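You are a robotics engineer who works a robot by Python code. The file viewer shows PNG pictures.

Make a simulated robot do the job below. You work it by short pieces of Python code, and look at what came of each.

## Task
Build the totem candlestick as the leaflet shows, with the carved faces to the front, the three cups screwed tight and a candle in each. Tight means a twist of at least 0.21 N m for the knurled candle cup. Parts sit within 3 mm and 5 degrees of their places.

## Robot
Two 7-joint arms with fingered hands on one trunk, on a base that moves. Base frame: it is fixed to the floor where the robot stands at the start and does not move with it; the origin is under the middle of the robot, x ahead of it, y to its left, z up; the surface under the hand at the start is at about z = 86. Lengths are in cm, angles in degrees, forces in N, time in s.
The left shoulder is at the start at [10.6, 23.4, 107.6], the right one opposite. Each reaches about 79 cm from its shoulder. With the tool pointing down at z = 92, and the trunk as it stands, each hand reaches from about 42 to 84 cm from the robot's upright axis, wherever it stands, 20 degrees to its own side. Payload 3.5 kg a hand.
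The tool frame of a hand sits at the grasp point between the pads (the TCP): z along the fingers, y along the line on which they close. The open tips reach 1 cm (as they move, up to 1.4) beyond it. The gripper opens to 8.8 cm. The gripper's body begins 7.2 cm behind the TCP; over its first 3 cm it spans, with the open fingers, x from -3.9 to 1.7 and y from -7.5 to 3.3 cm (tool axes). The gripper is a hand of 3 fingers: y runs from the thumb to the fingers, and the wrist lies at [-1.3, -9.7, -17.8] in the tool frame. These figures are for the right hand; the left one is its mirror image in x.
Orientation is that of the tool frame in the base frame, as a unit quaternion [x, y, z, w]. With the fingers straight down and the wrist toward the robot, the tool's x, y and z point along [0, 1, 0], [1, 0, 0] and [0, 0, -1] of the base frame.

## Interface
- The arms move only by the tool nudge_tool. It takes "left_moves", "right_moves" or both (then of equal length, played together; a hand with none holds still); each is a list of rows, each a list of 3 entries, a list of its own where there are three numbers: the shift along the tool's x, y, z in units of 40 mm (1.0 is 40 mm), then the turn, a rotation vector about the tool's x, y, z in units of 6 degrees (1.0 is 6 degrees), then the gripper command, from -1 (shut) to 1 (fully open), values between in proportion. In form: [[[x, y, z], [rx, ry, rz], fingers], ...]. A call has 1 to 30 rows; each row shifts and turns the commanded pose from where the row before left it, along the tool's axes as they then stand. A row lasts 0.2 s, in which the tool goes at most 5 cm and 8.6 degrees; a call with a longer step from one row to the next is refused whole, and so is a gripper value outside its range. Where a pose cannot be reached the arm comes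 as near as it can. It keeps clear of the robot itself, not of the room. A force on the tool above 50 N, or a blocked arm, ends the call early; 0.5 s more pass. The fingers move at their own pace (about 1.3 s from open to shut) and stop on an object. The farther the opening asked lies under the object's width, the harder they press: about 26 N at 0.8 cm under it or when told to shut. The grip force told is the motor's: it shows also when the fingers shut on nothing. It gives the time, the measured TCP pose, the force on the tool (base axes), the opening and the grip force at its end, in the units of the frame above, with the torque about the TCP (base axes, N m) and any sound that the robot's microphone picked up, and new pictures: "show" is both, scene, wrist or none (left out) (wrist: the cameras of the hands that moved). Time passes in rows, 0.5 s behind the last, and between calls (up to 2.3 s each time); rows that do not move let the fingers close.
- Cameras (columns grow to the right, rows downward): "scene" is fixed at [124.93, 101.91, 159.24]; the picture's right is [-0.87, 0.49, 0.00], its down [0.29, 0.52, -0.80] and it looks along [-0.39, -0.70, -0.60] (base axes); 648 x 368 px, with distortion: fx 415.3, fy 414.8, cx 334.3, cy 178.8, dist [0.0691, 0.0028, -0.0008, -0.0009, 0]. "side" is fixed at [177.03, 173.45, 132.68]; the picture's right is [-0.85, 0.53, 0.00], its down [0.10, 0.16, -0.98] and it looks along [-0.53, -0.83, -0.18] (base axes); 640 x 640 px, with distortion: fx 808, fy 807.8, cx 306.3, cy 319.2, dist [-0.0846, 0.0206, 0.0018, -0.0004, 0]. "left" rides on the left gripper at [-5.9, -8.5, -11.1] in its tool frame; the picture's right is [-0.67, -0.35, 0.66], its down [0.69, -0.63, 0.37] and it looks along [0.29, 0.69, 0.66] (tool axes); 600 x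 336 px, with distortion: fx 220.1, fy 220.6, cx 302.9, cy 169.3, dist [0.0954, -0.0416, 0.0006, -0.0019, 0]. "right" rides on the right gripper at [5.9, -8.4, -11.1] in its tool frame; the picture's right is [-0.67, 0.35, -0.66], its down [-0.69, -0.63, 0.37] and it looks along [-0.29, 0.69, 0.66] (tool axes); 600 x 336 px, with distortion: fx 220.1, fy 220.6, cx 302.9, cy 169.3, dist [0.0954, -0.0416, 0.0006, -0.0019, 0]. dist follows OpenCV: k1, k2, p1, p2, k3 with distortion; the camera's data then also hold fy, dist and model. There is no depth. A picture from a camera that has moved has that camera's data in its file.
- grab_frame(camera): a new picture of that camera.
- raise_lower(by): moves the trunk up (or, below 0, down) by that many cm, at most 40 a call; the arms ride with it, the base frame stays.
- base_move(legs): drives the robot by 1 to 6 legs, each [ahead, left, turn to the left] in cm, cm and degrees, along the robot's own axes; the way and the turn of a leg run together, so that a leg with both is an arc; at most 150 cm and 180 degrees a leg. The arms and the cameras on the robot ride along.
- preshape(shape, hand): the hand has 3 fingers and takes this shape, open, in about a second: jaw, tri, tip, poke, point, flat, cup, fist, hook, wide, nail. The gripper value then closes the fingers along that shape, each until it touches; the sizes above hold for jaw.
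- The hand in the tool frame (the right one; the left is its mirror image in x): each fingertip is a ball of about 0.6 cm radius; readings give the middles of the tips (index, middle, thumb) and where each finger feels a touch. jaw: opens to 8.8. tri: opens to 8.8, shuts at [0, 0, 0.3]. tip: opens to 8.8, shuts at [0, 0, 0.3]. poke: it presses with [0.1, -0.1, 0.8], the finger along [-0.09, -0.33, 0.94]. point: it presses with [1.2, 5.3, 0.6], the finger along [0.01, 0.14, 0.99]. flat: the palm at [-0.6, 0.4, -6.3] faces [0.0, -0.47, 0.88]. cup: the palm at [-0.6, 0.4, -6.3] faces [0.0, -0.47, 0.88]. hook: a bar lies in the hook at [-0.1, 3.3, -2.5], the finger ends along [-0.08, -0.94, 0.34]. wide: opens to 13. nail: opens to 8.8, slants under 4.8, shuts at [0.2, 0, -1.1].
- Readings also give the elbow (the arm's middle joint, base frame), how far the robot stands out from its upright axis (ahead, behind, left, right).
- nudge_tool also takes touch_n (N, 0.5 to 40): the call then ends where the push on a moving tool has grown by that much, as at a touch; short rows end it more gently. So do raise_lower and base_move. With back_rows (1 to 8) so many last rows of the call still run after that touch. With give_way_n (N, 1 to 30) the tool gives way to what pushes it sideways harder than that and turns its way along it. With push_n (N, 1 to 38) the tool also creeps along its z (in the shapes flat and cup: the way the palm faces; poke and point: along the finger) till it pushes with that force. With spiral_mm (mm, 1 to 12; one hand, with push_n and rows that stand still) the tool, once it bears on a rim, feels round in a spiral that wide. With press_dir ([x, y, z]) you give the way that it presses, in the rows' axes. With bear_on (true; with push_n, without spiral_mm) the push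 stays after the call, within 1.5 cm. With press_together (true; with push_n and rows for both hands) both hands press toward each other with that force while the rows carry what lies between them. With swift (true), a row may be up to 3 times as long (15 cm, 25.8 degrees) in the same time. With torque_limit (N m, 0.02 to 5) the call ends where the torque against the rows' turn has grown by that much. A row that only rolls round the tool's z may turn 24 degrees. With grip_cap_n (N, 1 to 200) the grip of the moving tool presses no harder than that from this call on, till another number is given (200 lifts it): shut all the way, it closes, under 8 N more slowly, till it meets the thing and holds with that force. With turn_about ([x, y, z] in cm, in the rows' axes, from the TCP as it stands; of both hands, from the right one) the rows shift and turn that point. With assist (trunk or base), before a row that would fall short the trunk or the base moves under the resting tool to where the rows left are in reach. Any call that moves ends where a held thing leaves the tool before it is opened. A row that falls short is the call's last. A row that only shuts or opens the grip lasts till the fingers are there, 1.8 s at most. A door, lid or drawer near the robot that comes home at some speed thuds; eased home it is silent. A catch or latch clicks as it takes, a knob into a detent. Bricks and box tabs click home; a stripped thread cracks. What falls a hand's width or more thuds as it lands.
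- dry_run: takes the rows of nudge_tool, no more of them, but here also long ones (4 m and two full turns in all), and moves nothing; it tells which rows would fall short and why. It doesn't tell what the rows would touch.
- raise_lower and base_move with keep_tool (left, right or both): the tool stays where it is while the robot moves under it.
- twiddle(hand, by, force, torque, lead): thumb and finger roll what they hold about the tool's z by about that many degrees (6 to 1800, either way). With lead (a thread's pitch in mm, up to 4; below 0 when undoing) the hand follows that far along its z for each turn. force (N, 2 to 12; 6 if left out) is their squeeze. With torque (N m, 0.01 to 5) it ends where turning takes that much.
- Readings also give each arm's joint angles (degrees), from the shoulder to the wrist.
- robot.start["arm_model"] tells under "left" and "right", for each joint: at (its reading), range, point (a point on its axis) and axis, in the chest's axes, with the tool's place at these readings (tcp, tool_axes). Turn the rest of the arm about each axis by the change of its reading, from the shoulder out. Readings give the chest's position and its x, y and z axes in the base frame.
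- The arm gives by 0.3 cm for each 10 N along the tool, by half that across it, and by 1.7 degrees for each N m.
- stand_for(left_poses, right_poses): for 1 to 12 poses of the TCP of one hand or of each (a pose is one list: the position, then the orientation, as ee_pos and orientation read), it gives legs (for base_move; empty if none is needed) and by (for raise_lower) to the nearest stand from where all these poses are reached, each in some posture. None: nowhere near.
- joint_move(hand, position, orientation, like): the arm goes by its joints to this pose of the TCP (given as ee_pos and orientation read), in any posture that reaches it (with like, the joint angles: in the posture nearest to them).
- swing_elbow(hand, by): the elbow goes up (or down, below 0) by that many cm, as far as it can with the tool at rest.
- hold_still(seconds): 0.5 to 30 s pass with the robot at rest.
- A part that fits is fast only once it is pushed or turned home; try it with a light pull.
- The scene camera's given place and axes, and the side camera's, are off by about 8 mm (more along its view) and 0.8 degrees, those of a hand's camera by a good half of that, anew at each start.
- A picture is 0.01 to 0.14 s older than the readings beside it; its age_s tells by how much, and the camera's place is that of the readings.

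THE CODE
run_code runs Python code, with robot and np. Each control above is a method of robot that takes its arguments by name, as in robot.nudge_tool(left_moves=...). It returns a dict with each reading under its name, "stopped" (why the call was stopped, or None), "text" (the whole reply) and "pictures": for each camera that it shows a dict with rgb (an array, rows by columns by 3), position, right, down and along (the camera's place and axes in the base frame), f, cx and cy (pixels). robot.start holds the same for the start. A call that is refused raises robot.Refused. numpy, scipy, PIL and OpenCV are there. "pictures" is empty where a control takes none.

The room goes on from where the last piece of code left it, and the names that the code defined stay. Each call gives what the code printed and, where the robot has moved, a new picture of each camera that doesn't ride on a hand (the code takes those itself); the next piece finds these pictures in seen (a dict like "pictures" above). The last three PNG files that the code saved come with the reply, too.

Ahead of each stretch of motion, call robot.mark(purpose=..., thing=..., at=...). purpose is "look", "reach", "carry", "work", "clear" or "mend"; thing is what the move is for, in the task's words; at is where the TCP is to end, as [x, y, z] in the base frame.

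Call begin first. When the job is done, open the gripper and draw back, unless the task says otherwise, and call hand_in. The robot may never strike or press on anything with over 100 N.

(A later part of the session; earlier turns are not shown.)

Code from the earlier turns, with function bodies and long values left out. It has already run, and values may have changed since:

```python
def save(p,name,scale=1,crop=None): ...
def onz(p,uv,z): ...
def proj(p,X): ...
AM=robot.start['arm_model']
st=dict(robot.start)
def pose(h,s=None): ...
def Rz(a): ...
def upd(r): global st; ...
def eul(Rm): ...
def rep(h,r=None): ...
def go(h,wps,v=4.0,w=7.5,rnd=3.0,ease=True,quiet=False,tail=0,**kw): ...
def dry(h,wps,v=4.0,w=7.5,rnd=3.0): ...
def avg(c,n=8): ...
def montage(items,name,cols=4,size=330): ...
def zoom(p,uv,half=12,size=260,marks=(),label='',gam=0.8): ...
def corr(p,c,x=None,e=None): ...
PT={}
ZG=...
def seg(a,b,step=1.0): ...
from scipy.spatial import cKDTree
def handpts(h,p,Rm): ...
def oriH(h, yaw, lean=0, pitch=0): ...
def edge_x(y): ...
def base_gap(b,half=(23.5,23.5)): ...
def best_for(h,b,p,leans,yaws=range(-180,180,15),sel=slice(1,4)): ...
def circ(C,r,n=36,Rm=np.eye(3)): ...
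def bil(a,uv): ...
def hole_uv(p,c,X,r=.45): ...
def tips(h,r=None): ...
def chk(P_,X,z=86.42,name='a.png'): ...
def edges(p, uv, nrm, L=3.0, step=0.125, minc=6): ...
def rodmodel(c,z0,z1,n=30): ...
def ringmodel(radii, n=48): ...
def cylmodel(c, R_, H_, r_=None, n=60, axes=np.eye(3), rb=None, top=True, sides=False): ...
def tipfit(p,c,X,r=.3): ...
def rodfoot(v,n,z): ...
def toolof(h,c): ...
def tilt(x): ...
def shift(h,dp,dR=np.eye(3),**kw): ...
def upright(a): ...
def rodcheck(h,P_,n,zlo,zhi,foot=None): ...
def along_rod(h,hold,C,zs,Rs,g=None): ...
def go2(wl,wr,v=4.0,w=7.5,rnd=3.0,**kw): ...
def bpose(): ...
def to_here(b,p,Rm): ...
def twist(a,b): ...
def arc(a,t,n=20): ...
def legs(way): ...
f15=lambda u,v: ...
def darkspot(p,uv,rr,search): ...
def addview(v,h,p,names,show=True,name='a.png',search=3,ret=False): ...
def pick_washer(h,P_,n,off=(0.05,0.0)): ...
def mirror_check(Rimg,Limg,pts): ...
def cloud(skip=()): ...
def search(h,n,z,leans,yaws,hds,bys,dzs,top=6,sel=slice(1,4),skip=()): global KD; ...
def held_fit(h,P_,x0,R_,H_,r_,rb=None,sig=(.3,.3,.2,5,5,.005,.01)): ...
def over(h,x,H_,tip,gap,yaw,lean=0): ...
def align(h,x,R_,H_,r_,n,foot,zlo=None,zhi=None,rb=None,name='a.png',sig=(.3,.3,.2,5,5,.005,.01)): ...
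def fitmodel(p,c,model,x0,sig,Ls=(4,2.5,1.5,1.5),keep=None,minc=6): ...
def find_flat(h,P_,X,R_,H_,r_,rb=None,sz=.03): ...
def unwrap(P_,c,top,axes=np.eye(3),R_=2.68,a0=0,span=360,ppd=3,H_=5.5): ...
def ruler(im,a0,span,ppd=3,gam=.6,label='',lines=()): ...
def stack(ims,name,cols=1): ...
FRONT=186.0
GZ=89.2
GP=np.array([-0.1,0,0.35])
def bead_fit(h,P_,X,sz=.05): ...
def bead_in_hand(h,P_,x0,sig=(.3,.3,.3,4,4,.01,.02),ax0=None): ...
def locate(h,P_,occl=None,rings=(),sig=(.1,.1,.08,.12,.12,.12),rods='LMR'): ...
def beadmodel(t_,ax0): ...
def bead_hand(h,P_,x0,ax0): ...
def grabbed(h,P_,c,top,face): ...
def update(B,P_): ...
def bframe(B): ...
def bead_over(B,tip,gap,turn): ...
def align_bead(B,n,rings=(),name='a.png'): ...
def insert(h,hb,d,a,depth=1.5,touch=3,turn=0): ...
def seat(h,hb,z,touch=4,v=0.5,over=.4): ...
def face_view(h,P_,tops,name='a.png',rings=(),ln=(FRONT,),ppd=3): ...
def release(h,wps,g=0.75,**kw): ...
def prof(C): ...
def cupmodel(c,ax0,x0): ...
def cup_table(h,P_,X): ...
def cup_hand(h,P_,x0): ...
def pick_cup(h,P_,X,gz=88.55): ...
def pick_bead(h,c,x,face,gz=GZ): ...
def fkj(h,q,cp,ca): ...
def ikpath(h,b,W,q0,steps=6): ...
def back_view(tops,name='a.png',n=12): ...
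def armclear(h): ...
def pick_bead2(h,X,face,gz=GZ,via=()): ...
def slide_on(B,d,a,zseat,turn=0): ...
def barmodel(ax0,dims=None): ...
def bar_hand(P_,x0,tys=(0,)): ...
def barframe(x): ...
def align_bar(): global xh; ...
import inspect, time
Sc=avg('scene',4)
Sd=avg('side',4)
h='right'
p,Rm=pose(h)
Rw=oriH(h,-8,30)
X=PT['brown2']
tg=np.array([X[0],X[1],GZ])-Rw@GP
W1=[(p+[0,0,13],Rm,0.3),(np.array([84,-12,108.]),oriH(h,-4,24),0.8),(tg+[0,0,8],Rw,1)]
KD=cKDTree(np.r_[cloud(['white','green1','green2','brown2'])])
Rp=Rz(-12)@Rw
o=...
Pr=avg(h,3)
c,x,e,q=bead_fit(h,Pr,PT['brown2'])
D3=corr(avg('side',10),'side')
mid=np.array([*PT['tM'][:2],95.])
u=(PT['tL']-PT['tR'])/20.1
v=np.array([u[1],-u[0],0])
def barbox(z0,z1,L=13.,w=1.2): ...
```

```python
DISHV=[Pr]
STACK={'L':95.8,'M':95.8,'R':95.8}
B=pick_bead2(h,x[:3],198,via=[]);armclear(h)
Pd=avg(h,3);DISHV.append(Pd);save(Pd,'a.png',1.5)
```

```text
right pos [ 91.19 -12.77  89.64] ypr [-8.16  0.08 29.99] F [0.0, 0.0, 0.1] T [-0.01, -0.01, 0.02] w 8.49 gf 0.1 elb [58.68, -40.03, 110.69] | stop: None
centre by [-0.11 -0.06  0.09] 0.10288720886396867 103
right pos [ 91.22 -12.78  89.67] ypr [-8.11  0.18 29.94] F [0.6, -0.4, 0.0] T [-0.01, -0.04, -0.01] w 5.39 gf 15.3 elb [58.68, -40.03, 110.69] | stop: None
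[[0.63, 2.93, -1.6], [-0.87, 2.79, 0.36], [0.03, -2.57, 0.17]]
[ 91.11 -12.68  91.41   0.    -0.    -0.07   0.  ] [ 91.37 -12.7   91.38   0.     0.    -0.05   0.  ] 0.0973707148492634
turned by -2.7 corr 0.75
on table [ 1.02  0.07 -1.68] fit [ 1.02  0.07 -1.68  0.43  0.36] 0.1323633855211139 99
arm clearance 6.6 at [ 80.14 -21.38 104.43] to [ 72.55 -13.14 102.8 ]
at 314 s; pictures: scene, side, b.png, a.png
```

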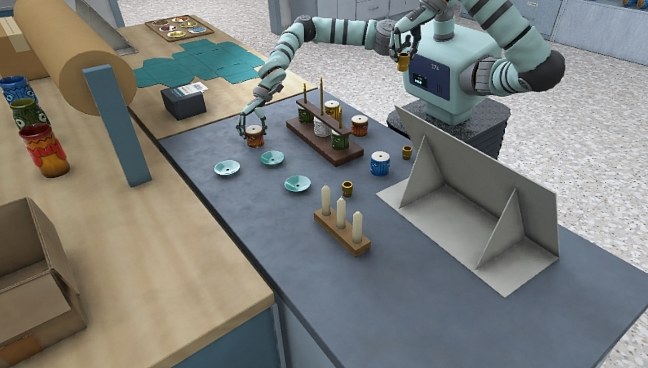

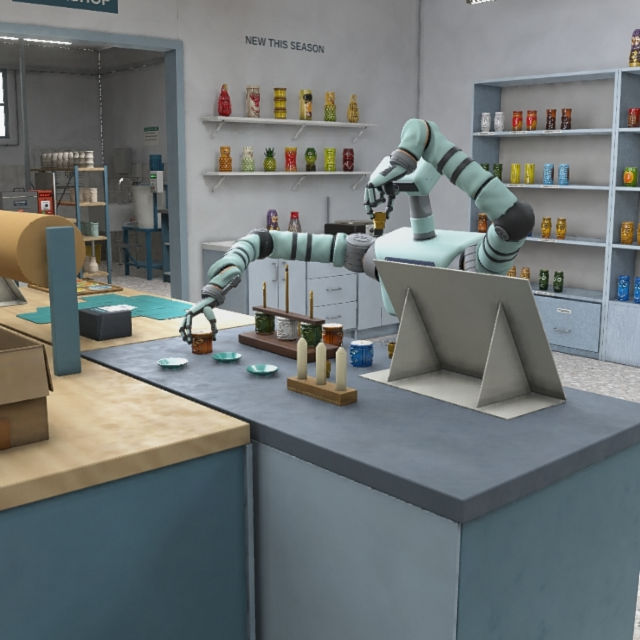

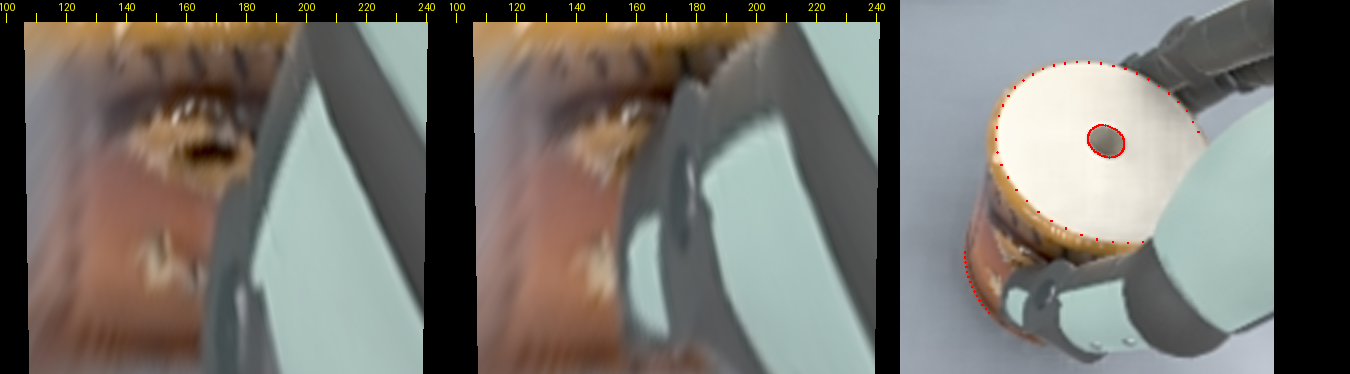

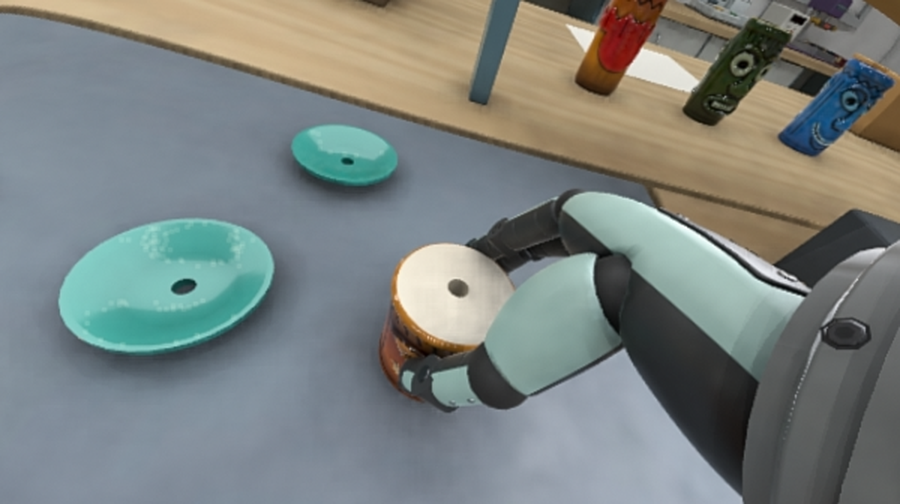

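```python
p,Rm=pose(h);tp,Rn=bead_over(B,PT['tR'],0.8,FRONT-B['face']);print(tp,eul(Rn),B['face'])
W=[(p+[0,0,6],Rm),(np.array([84,-13,tp[2]+1.5]),Rn),(tp+[0,0,1.5],Rn),(tp,Rn)]
robot.mark(purpose='carry',thing='brown bead',at=[*PT['tR'][:2],99.4])
r=go(h,W,v=3.5,rnd=[4,5,1.5])
d,a,Pa=align_bead(B,'R')
```

```text
[ 72.48 -13.16 107.14] [-17.47   0.16  29.93] 195.33333333333334
right pos [ 72.67 -13.13 107.06] ypr [-17.43  -0.05  30.11] F [-0.2, -0.5, -1.2] T [-0.04, -0.01, 0.0] w 5.29 gf 15.4 elb [49.18, -46.54, 120.02] | stop: None
moved in hand [-0.1   0.02  0.03 -0.01  0.66] 0.1 99
locate [-0.01 -0.02 -0.   -0.01  0.02  0.08] q 0.15 48 / 57
offset [-0.22  0.11 -0.69] by map [-0.21  0.13 -0.69] axis [ 0.01 -0.    1.  ] face 185.9
at 317 s; pictures: scene, side, a.png
```

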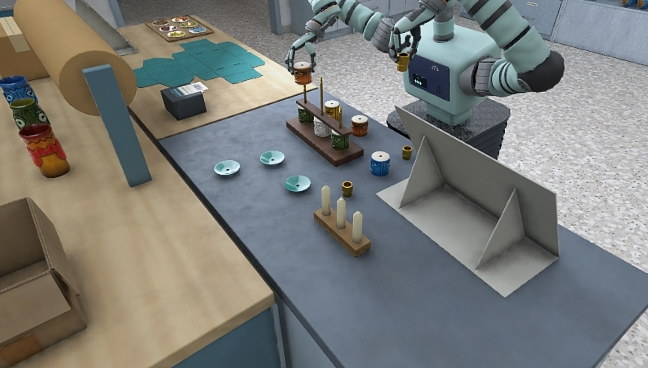

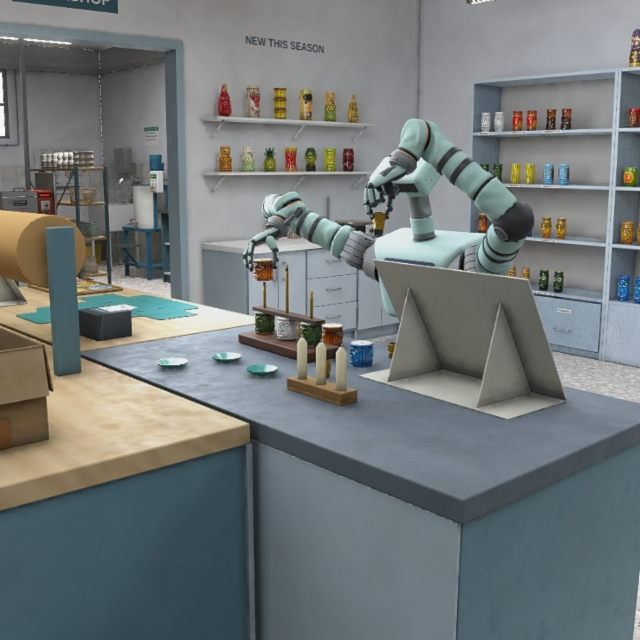

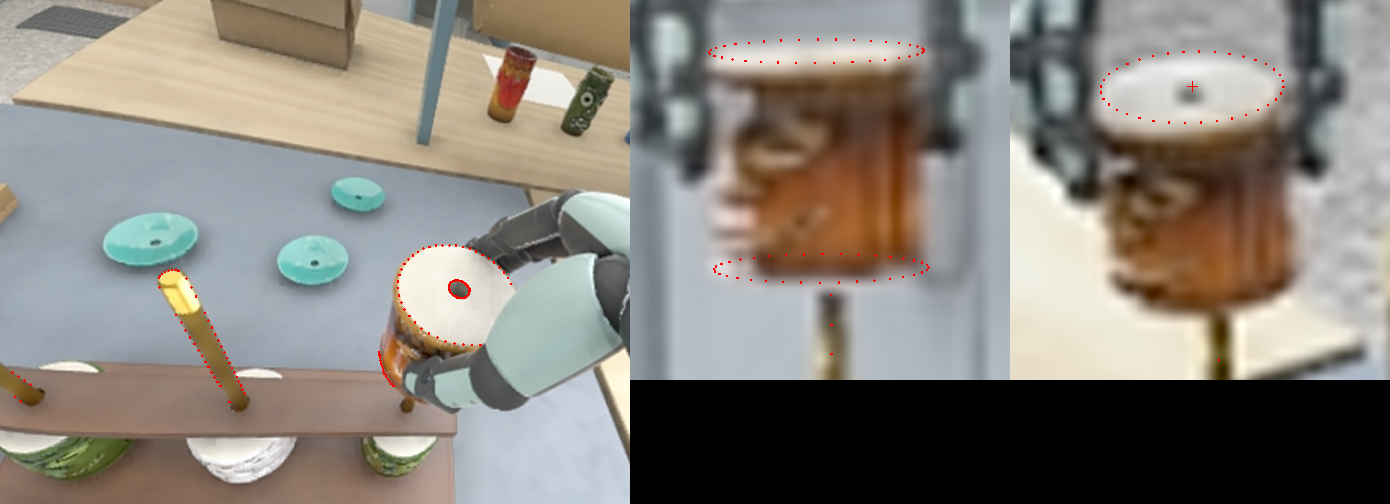

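```python
DISHV.append(Pa)
ok=slide_on(B,d,a,95.85);print(ok)
top=lambda n,z:np.array([*PT['t'+n][:2],z])
back_view({'brown R':top('R',101.3),'green R':top('R',94.75)})
```

```text
right pos [ 72.23 -13.01 106.35] ypr [-17.41   0.59  29.77] F [1.3, 0.3, -1.1] T [0.0, -0.02, 0.0] w 5.25 gf 15.2 elb [48.89, -46.35, 119.86] | stop: stopped in row 5 (right hand): the force on the tool changed by as much as was asked; the commanded pose now lies on the row's line, as far along as the tool got
False
at 319 s; pictures: scene, side, a.png
```

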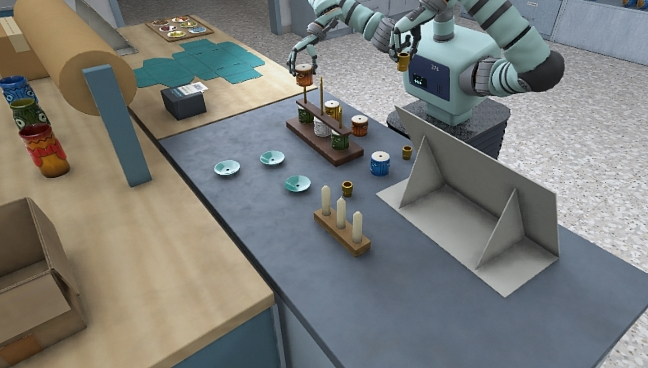

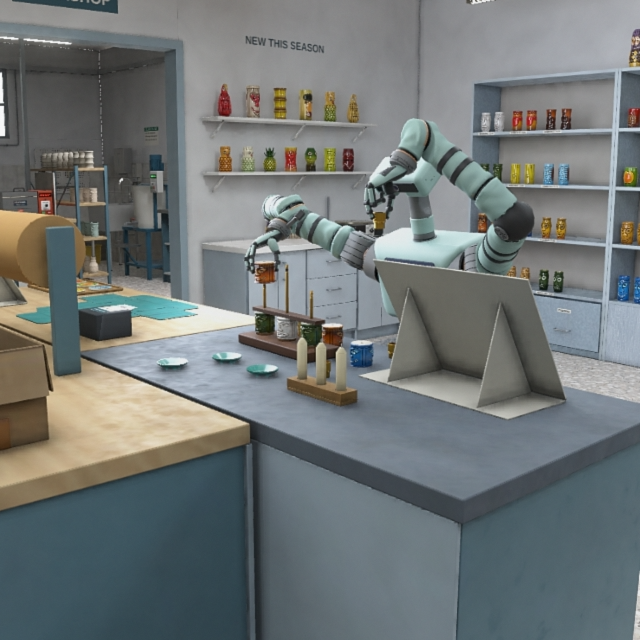

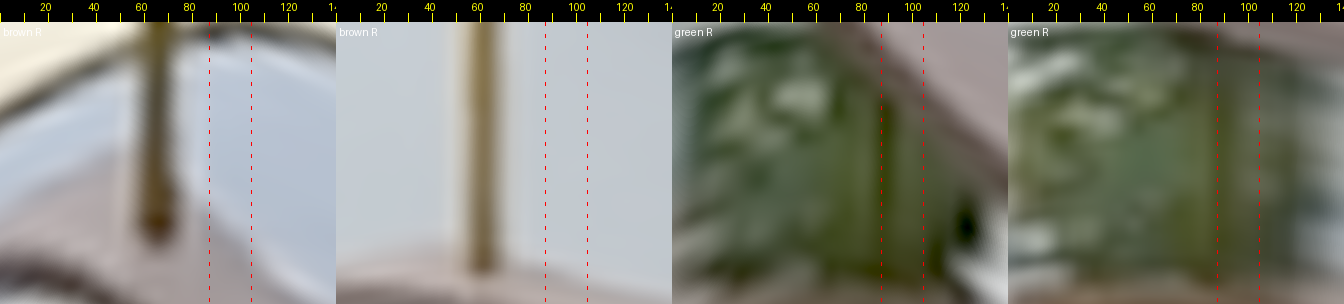

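```python
d,a,Pa=align_bead(B,'R')
```

```text
moved in hand [-0.12  0.01  0.02  0.48  0.35] 0.1 99
locate [-0.05 -0.06 -0.01 -0.01  0.03  0.12] q 0.15 52 / 57
offset [ 0.15 -0.06  0.01] by map [ 0.2  -0.01  0.01] axis [-0.   -0.01  1.  ] face 186.0
at 319 s; pictures: a.png
```

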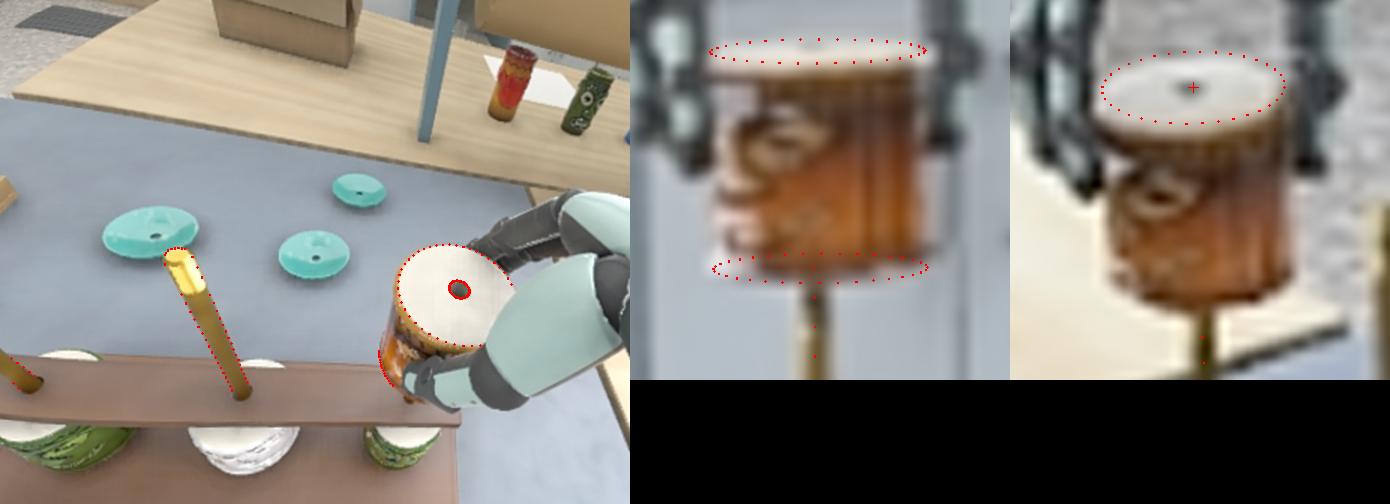

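```python
p,Rm=pose(h);hb,A=bframe(B)
r=go(h,[(p+[0.15,-0.04,0.05],Rm),(p+[0.15,-0.04,-1.5],Rm)],v=0.3,rnd=0,touch_n=3.5)
if not r['stopped']:
    r=seat(h,hb,95.85,v=1.0);p,Rm=pose(h);print('bottom',p+Rm@hb)
    back_view({'brown R':top('R',101.3)})
```

```text
right pos [ 72.34 -13.01 104.99] ypr [-17.37   0.44  29.75] F [-0.4, -0.2, -1.1] T [0.0, -0.01, 0.04] w 5.25 gf 15.4 elb [49.37, -46.53, 119.57] | stop: None
right pos [ 72.45 -12.89  99.5 ] ypr [-17.52   0.37  29.9 ] F [0.9, -1.0, -1.1] T [-0.02, 0.0, -0.02] w 5.26 gf 15.3 elb [50.26, -46.38, 117.96] | stop: stopped in row 7 (right hand): the force on the tool changed by as much as was asked; the commanded pose now lies on the row's line, as far along as the tool got
bottom [ 72.49 -12.91  95.89]
at 323 s; pictures: scene, side, a.png
```

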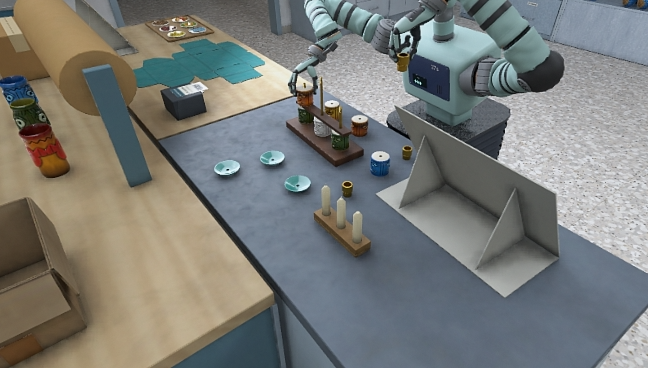

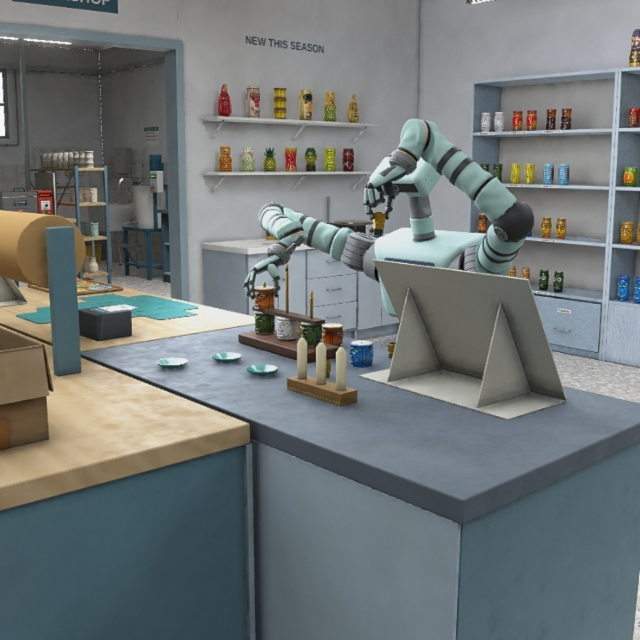

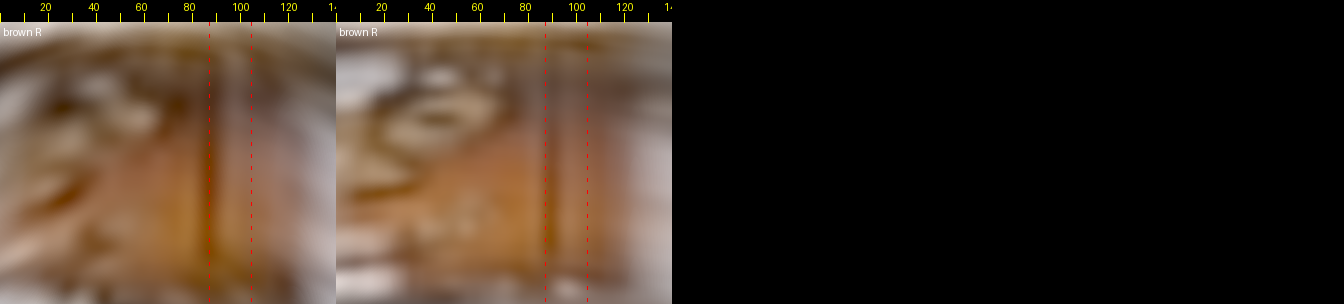

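```python
STACK['R']=101.3
ims=[];DF={}
for n,vs in {'d2':[0,1,2],'d1':[0,1,2],'d3':[2]}.items():
    cs=[corr(DISHV[i],'right') for i in vs];X=PT[n].copy()
    for i,c in zip(vs,cs):
        uv=proj(c,X)[0];rr=np.linalg.norm(proj(c,circ(X,.45,12))-uv,axis=1).max()
        Xh=onz(c,darkspot(DISHV[i],uv,rr,7),X[2])
        m=ringmodel([(3.8,0)],60)
        x,e,q=fitmodel(DISHV[i],c,m,[Xh[0],Xh[1],87.45,0,0,0],[.03,.03,.4,.01,.01,.3],Ls=(5,3,2,1.5),minc=8)
        print(n,i,'hole',Xh,'rim',x,q,len(e))
        if len(ims)<6 and not (n=='d1' and i==2): ims.append(zoom(DISHV[i],proj(c,X+[0,0,.5])[0],rr*10.5,440,[e],gam=.9))
montage(ims,'a.png',3,440)
D3=corr(avg('side',12),'side')
montage([zoom(D3,proj(D3,PT[n]+[0,0,.4])[0],18,440,[proj(D3,circ([*PT[n][:2],87.45],3.8,24))],gam=.8) for n in ['d1','d2','d3']],'b.png',3,440)
```

```text
d2 0 hole [90.24 -0.55 86.48] rim [90.24 -0.55 87.36  0.   -0.   -0.09] 0.09752033244022013 60
d2 1 hole [90.27 -0.64 86.48] rim [90.28 -0.64 87.36  0.   -0.   -0.12] 0.07905411112075802 60
d2 2 hole [90.38 -0.62 86.48] rim [90.38 -0.63 87.33  0.   -0.   -0.08] 0.0849442334689981 60
d1 0 hole [103.84  -2.32  86.49] rim [103.83  -2.31  87.41   0.    -0.    -0.1 ] 0.09392279799703362 60
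d1 1 hole [103.83  -2.37  86.49] rim [103.83  -2.37  87.33   0.     0.    -0.13] 0.15313404306159878 57
d1 2 hole [104.02  -2.37  86.49] rim [104.02  -2.37  87.33   0.    -0.    -0.09] 0.09684145086708441 59
d3 2 hole [89.04 14.88 86.49] rim [89.06 14.86 87.4   0.   -0.   -0.08] 0.14966712727968798 60
at 323 s; pictures: a.png, b.png
```

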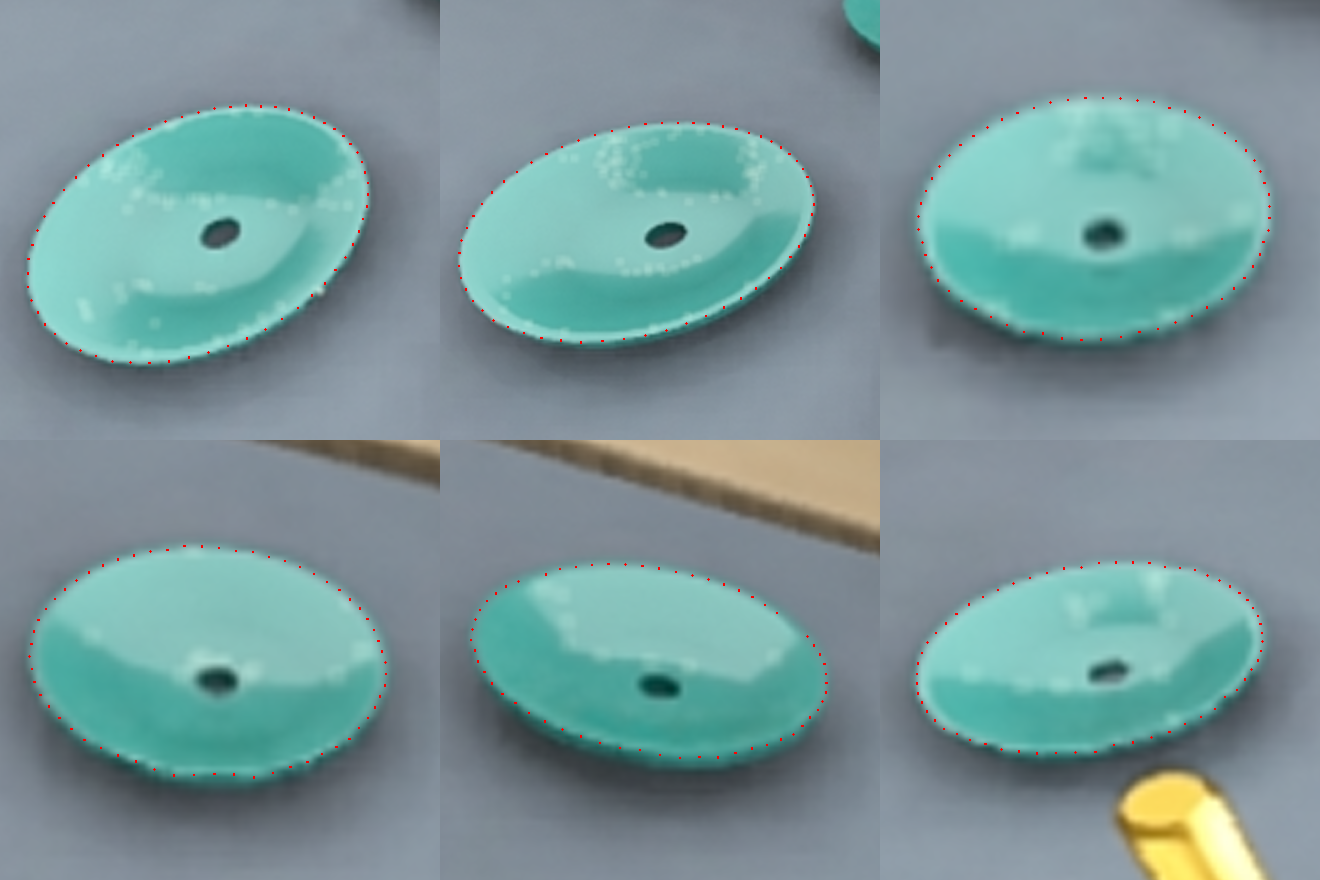

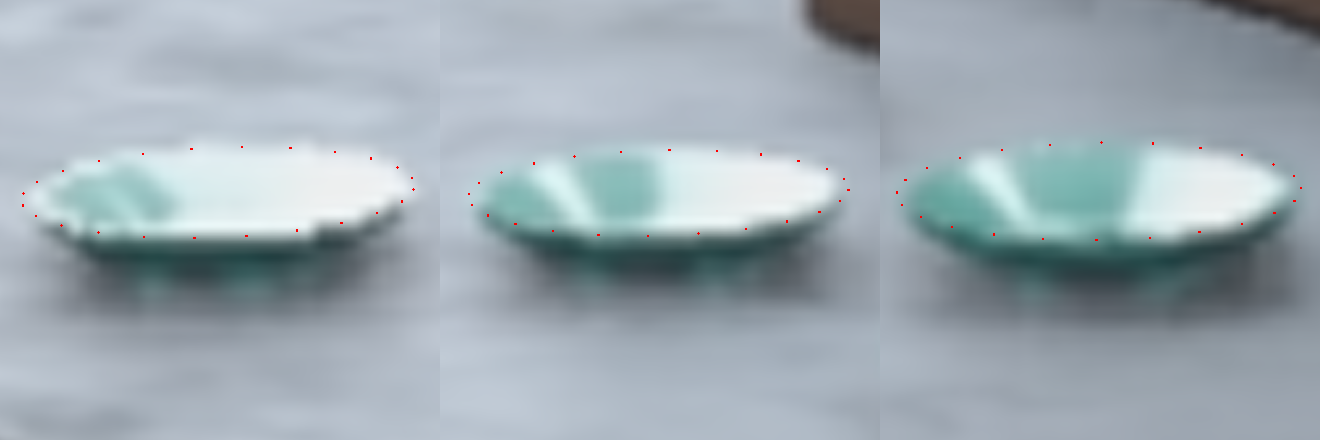

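```python
PT['d1']=np.array([103.9,-2.35,86.48]);PT['d2']=np.array([90.3,-0.6,86.48]);PT['d3']=np.array([89.1,14.9,86.48])
def built(ST):
    C=[]
    for n in 'LMR':
        C+=[circ([*PT['t'+n][:2],z],2.8,10) for z in np.arange(90,ST[n]+.1,1.4)]
    C.append(seg(top('L',95.5)+3*u,top('R',95.5)-3*u,1))
    for s in (-4.5,4.5): C.append(seg(top('L',88.7)+4*u+s*v,top('R',88.7)-4*u+s*v,1.5))
    return np.concatenate(C)
u=(PT['tL']-PT['tR'])/np.linalg.norm(PT['tL']-PT['tR']);v=np.array([u[1],-u[0],0])
gone=['white','green1','green2','brown2']
q0=st['right_joint angles']
lo,hi=np.array(AM['right']['range']).T
def evalbead(b,n,turn,rod,zs,py,skip,ST,lean=30):
    global KD
    KD=cKDTree(np.r_[cloud(gone+skip+[n]),built(ST)])
    Rp=oriH('right',py,lean);Rw=Rz(-turn)@Rp;X=np.array([*PT[n][:2],89.6]);T=PT['t'+rod]
    W=[(X+[0,0,22],Rw),(X+[0,0,8],Rw),(X,Rw),(X+[0,0,18],Rw),(T+[0,0,4.5],Rp),(np.array([*T[:2],zs+3.6]),Rp)]
    o=ikpath('right',b,W,q0,steps=4)
    H,hr=handpts('right',X,Rw);hc=(KD.query(H)[0]-hr).min()
    err=max(a[0] for a in o);cl=min(a[1] for a in o);mg=min(np.minimum(a[3]-lo,hi-a[3]).min() for a in o[1:])
    # distance of wrist from the chest axis
    wd=np.linalg.norm(H[0][:2]-b[:2])
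    return err,cl,round(hc,1),mg,round(wd)
t0=time.time()
for b in [(7,10,5,0),(9,5,5,0),(10,0,8,0),(12,-2,8,0),(10,5,15,0),(10,10,15,0),(10,5,25,0),(14,3,10,0)]:
    print(b,round(base_gap(b),1))
    for py in (-17,0,15):
        print('   ',py,[tuple(float(x) for x in evalbead(b,*a,py,sk,ST)) for a,sk,ST in [(('brown1',48,'L',95.8),[],STACK),(('blue',30,'M',95.8),['brown1'],dict(STACK,L=101.3)),(('yellow',-3,'M',101.3),['brown1','blue'],dict(L=101.3,M=101.3,R=101.3))]])
print(time.time()-t0)
```

```text
(7, 10, 5, 0) 13.9
    -17 [(0.0, 10.1, 5.0, 8.0, 39.0), (0.0, 8.0, 0.9, 17.0, 45.0), (0.0, 13.3, 3.1, 17.0, 54.0)]
    0 [(0.3, 7.5, 5.3, 2.0, 39.0), (0.0, 10.3, 3.1, 13.0, 45.0), (0.0, 13.3, 2.7, 17.0, 58.0)]
    15 [(1.1, 5.3, 5.1, 2.0, 40.0), (0.0, 9.2, 4.5, 5.0, 46.0), (0.7, 13.3, 2.6, 2.0, 61.0)]
(9, 5, 5, 0) 12.6
    -17 [(0.0, 10.1, 5.0, 11.0, 36.0), (0.0, 8.0, 0.9, 18.0, 45.0), (0.0, 13.3, 3.1, 9.0, 49.0)]
    0 [(0.0, 7.5, 5.3, 4.0, 36.0), (0.0, 10.3, 3.1, 15.0, 44.0), (0.0, 13.3, 2.7, 17.0, 53.0)]
    15 [(0.8, 5.3, 5.1, 2.0, 37.0), (0.0, 9.2, 4.5, 14.0, 44.0), (0.0, 13.3, 2.6, 5.0, 57.0)]
(10, 0, 8, 0) 13.4
    -17 [(0.0, 10.1, 5.0, 14.0, 35.0), (0.0, 8.0, 0.9, 20.0, 46.0), (0.0, 13.3, 3.1, 3.0, 46.0)]
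    0 [(0.0, 7.5, 5.3, 8.0, 34.0), (0.0, 10.3, 3.1, 17.0, 44.0), (0.0, 13.3, 2.7, 10.0, 50.0)]
    15 [(0.1, 5.3, 5.1, 2.0, 35.0), (0.0, 9.2, 4.5, 15.0, 45.0), (0.0, 13.3, 2.6, 17.0, 53.0)]
(12, -2, 8, 0) 11.7
    -17 [(0.0, 10.1, 5.0, 15.0, 33.0), (0.0, 8.0, 0.9, 20.0, 45.0), (2.2, 13.3, 3.1, 2.0, 43.0)]
    0 [(0.0, 7.5, 5.3, 10.0, 32.0), (0.0, 10.3, 3.1, 18.0, 43.0), (0.0, 13.3, 2.7, 5.0, 47.0)]
    15 [(0.0, 5.3, 5.1, 3.0, 33.0), (0.0, 9.2, 4.5, 16.0, 43.0), (0.0, 13.3, 2.6, 12.0, 50.0)]
(10, 5, 15, 0) 10.1
    -17 [(0.0, 10.1, 5.0, 5.0, 35.0), (0.0, 8.0, 0.9, 16.0, 44.0), (0.7, 13.3, 3.1, 2.0, 48.0)]
    0 [(2.2, 7.5, 5.3, 2.0, 35.0), (0.0, 10.3, 3.1, 12.0, 43.0), (0.0, 13.3, 2.7, 9.0, 52.0)]
    15 [(4.7, 5.3, 5.1, 2.0, 36.0), (0.0, 9.2, 4.5, 10.0, 44.0), (0.0, 13.3, 2.6, 3.0, 56.0)]
(10, 10, 15, 0) 9.4
    -17 [(2.2, 10.1, 5.0, 2.0, 36.0), (0.0, 8.0, 0.9, 14.0, 42.0), (0.0, 13.3, 3.1, 6.0, 51.0)]
    0 [(5.5, 7.5, 5.3, 2.0, 36.0), (0.0, 10.3, 3.1, 9.0, 42.0), (0.0, 13.3, 2.7, 14.0, 55.0)]
    15 [(7.8, 5.3, 5.1, 2.0, 38.0), (0.0, 9.2, 4.5, 7.0, 43.0), (0.8, 13.3, 2.6, 2.0, 59.0)]
(10, 5, 25, 0) 6.9
    -17 [(3.6, 10.1, 5.0, 2.0, 35.0), (0.0, 8.0, 0.9, 14.0, 44.0), (3.0, 13.3, 3.1, 2.0, 48.0)]
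    0 [(7.2, 7.5, 5.3, 2.0, 35.0), (0.0, 10.3, 3.1, 9.0, 43.0), (0.9, 13.3, 2.7, 2.0, 52.0)]
    15 [(10.8, 5.3, 5.1, 2.0, 36.0), (0.0, 9.2, 4.5, 6.0, 44.0), (0.3, 13.3, 2.6, 2.0, 56.0)]
(14, 3, 10, 0) 8.3
    -17 [(0.0, 10.1, 5.0, 7.0, 31.0), (0.0, 8.0, 0.9, 18.0, 41.0), (6.3, 13.3, 3.1, 2.0, 44.0)]
    0 [(1.6, 7.5, 5.3, 2.0, 31.0), (0.0, 10.3, 3.1, 14.0, 40.0), (0.1, 13.3, 2.7, 2.0, 48.0)]
    15 [(4.4, 5.3, 5.1, 2.0, 32.0), (0.0, 9.2, 4.5, 11.0, 40.0), (0.0, 13.3, 2.6, 9.0, 52.0)]
12.243563413619995
at 323 s; pictures: none, as the robot has not moved
```

```python
h='right';p,Rm=pose(h)
robot.mark(purpose='clear',thing='brown bead',at=(p+[0,0,12]).tolist())
r=release(h,[(p+[0,0,12],Rm,1.0)],g=0.8,v=3.5)
Pu=avg(h,3)
robot.mark(purpose='reach',thing='brown bead',at=[58.3,-1.7,89.6])
r=upd(robot.base_move(legs=legs([(9,2,5)])));print(bpose(),r['stopped']);rep('right');rep('left')
Pv=avg(h,3);save(Pv,'b.png',1.5);save(Pu,'c.png',1.5)
face_view(h,Pv,{'brown R':top('R',101.3),'white':top('M',94.75),'brown1*':PT['brown1']})
```

```text
right pos [ 72.47 -13.08 111.79] ypr [-17.37   0.42  29.91] F [0.5, -0.4, -0.4] T [0.03, 0.01, 0.03] w 8.63 gf 0.0 elb [49.04, -45.87, 121.21] | stop: None
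[-9.76  5.21 -3.1 ] gap 4.5
[9.28 1.96 5.  ] None
right pos [ 61.6  -11.71 111.74] ypr [-20.51   0.36  29.82] F [0.7, -1.0, -0.5] T [-0.03, 0.0, 0.03] w 8.51 gf 0.0 elb [36.56, -43.16, 121.06] | stop: None
left pos [ 54.68  26.61 122.08] ypr [-12.91  -0.41   0.03] F [0.1, 0.3, -1.0] T [-0.04, 0.0, 0.0] w 2.3 gf 11.7 elb [33.22, 48.52, 121.47] | stop: None
locate [ 0.13 -0.06 -0.18  0.05  0.13  0.02] q 0.17 91 / 102
brown R view az 167 el 52 dist 31 [ 72.66 -13.19 101.09]
white view az 197 el 59 dist 35 [71.61 -3.2  94.56]
brown1* view az 234 el 76 dist 34 [58.34 -1.75 91.3 ]
at 328 s; pictures: scene, side, b.png, c.png, a.png
```

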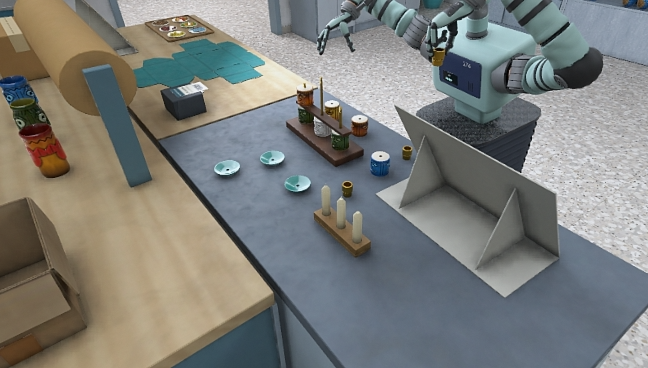

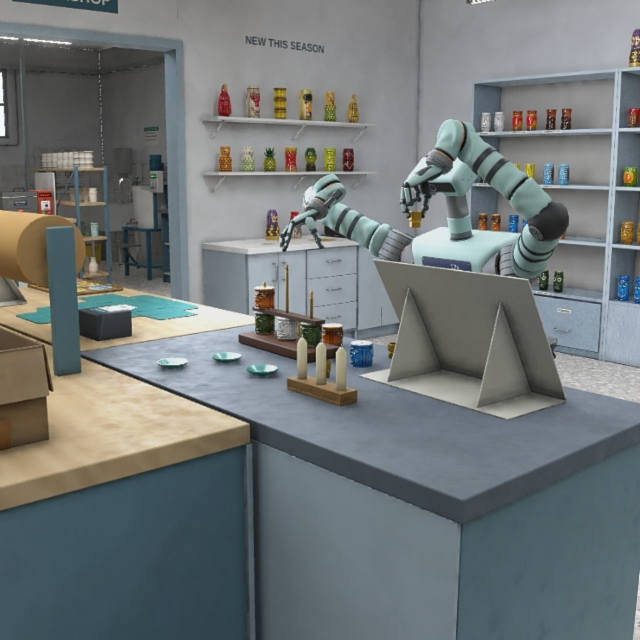

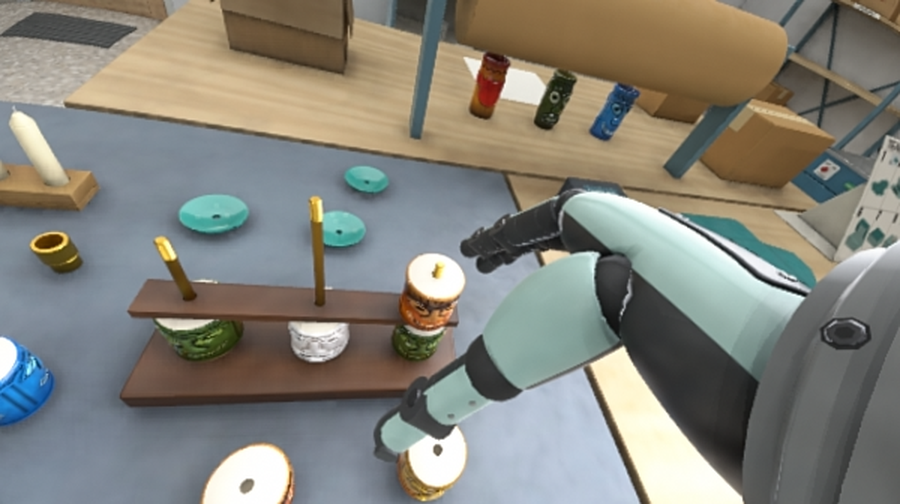

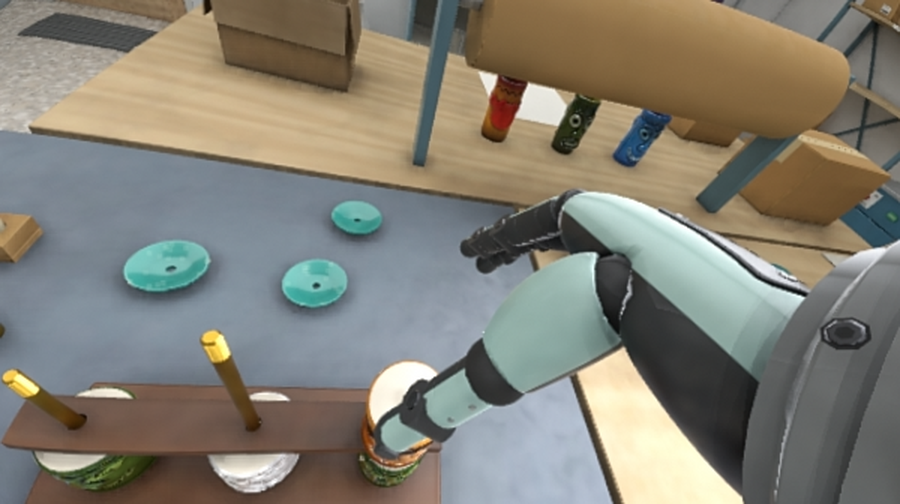

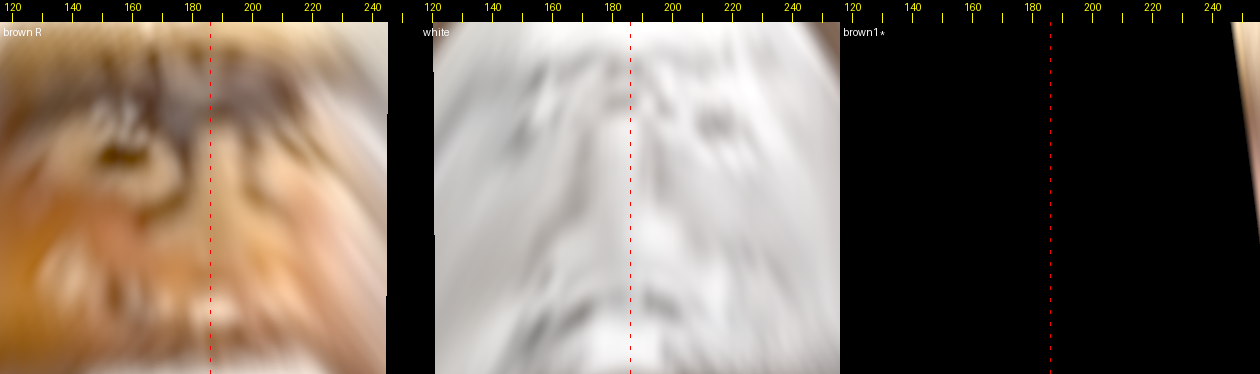

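```python
KD=cKDTree(np.r_[cloud(gone+['brown1']),built(STACK)])
Rw=oriH(h,-60,30);X=PT['brown1'];tg=np.array([X[0],X[1],GZ])-Rw@GP
via=[(tg+[0,0,10],Rw,1)]
rr=dry(h,via+[(tg,Rw,1)],v=3,rnd=5)
assert 'every row is in reach' in rr['text']
robot.mark(purpose='reach',thing='brown bead',at=tg.tolist())
B=pick_bead2(h,X,138,via=via);armclear(h)
Pd=avg(h,3);save(Pd,'a.png',1.5)
```

```text
10 every row is in reach
right fingertips at the last pose, as now bent (base frame): [[61.0, -5.6, 89.5], [60.1, -6.4, 88.7], [55.7, 2.6, 89.4]]
right pos [58.08 -1.85 89.62] ypr [-59.87   0.06  30.13] F [0.8, -0.4, 0.3] T [-0.02, -0.02, -0.01] w 8.51 gf 0.1 elb [49.23, -21.82, 120.67] | stop: None
centre by [-0.14 -0.02 -0.09] 0.12998116724663092 102
right pos [58.08 -1.84 89.62] ypr [-59.87   0.06  30.13] F [-0.5, -0.2, -0.2] T [0.05, 0.05, -0.01] w 5.56 gf 15.6 elb [49.23, -21.82, 120.67] | stop: None
[[0.67, 3.0, -1.57], [-0.98, 2.92, 0.42], [0.05, -2.4, 0.34]]
[58.19 -1.72 91.45  0.   -0.   -0.    0.01] [58.49 -1.93 91.44  0.   -0.   -0.01  0.  ] 0.08368739362347329
turned by -0.7 corr 0.82
on table [ 1.    0.29 -1.5 ] fit [ 1.09  0.14 -1.65  0.07 -0.47] 0.09682274998537901 98
arm clearance 18.7 at [ 46.08  -4.63 108.57] to [ 58.84 -14.15  91.4 ]
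at 333 s; pictures: scene, side, b.png, a.png
```

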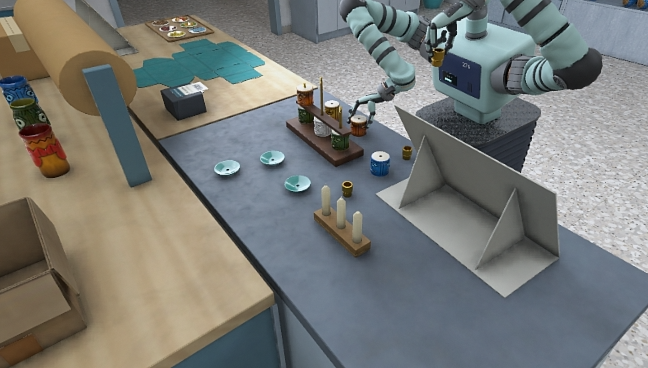

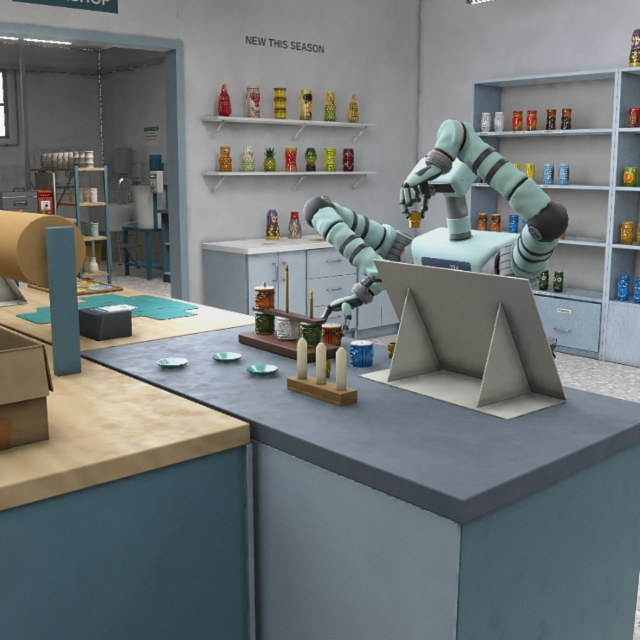

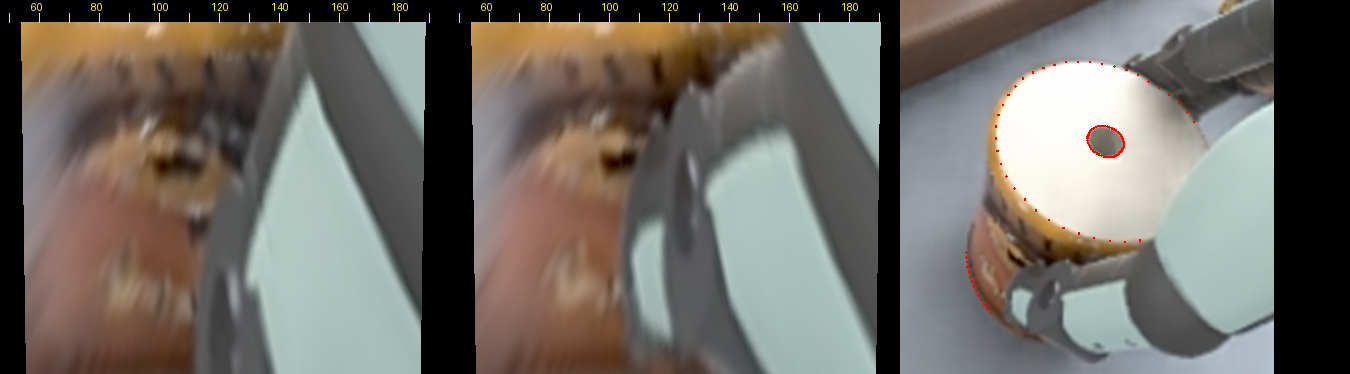

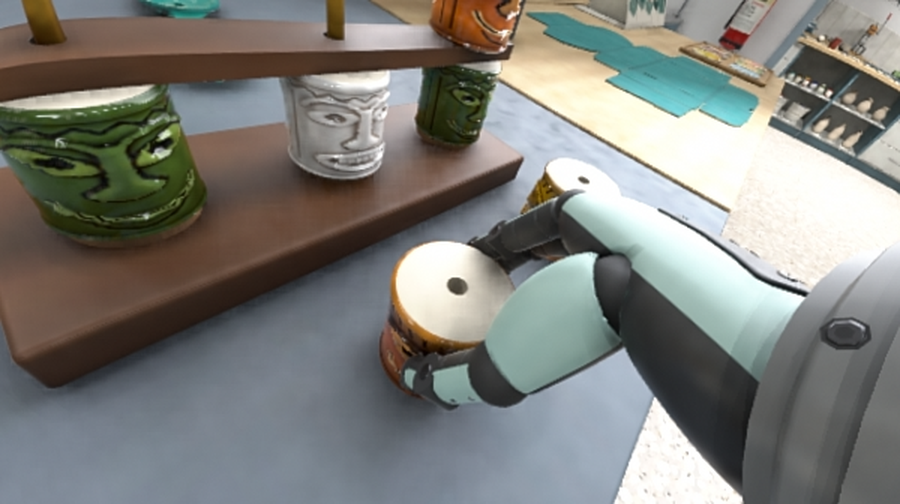

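```python
face_view(h,Pd,{'green L':top('L',94.75),'white':top('M',94.75),'green R':top('R',94.75)},name='b.png')
B['face']=136.5
p,Rm=pose(h);tp,Rn=bead_over(B,PT['tL'],0.8,FRONT-B['face']);print(tp,eul(Rn),B['face'])
W=[(p+[0,0,8],Rm),(np.array([62,3,tp[2]+1.5]),Rz(-15)@Rn),(tp+[0,0,1.5],Rn),(tp,Rn)]
rr=dry(h,W,v=3.5,rnd=[4,5,1.5]);assert 'every row is in reach' in rr['text']
robot.mark(purpose='carry',thing='brown bead',at=[*PT['tL'][:2],99.4])
r=go(h,W,v=3.5,rnd=[4,5,1.5],tail=1)
d,a,Pa=align_bead(B,'L')
def slide_on2(h,hb,d,a,zseat,turn=0,touch=3.5,v=1.0):
    p,Rm=pose(h);dR=Rz(turn)@upright(a);Rn=dR@Rm;tip=p+Rm@hb+d
    r=go(h,[(tip+[0,0,.3]-Rn@hb,Rn)],v=0.5,quiet=True)
    p,Rm=pose(h);e=tip-(p+Rm@hb);print('left over',e)
    dx=np.array([e[0],e[1],0])*(.8 if np.hypot(*e[:2])>.05 else 0)
    r=go(h,[(p+dx+[0,0,min(0,e[2]+.2)],Rm),(p+dx+[0,0,e[2]-1.0],Rm)],v=0.4,rnd=0,touch_n=touch)
    if r['stopped']: return False
    r=seat(h,hb,zseat,v=v);p,Rm=pose(h);print('bottom',p+Rm@hb)
    return abs((p+Rm@hb)[2]-zseat)<.4
```

```text
locate [ 0.02 -0.01  0.    0.    0.   -0.  ] q 0.12 6 / 6
green L view az 184 el 31 dist 19 [70.51  6.83 94.75]
white view az 154 el 27 dist 21 [71.55 -3.17 94.75]
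green R view az 135 el 21 dist 28 [ 72.58 -13.15  94.75]
[ 70.19   6.78 107.29] [-10.35   0.17  30.04] 136.5
11 every row is in reach
right fingertips at the last pose, as now bent (base frame): [[74.2, 6.7, 107.0], [73.3, 5.5, 106.3], [67.6, 7.5, 107.0]]
right pos [ 70.39   6.74 107.04] ypr [-10.65  -0.1   30.22] F [-1.1, 0.1, -1.4] T [0.01, 0.01, -0.01] w 5.46 gf 15.0 elb [46.96, -27.88, 122.45] | stop: None
moved in hand [-0.01 -0.24  0.11 -2.15  0.76] 0.14 92
offset [ 0.12  0.02 -0.6 ] by map [ 0.12  0.02 -0.6 ] axis [-0.02  0.03  1.  ] face 185.8
at 335 s; pictures: scene, side, b.png, a.png
```

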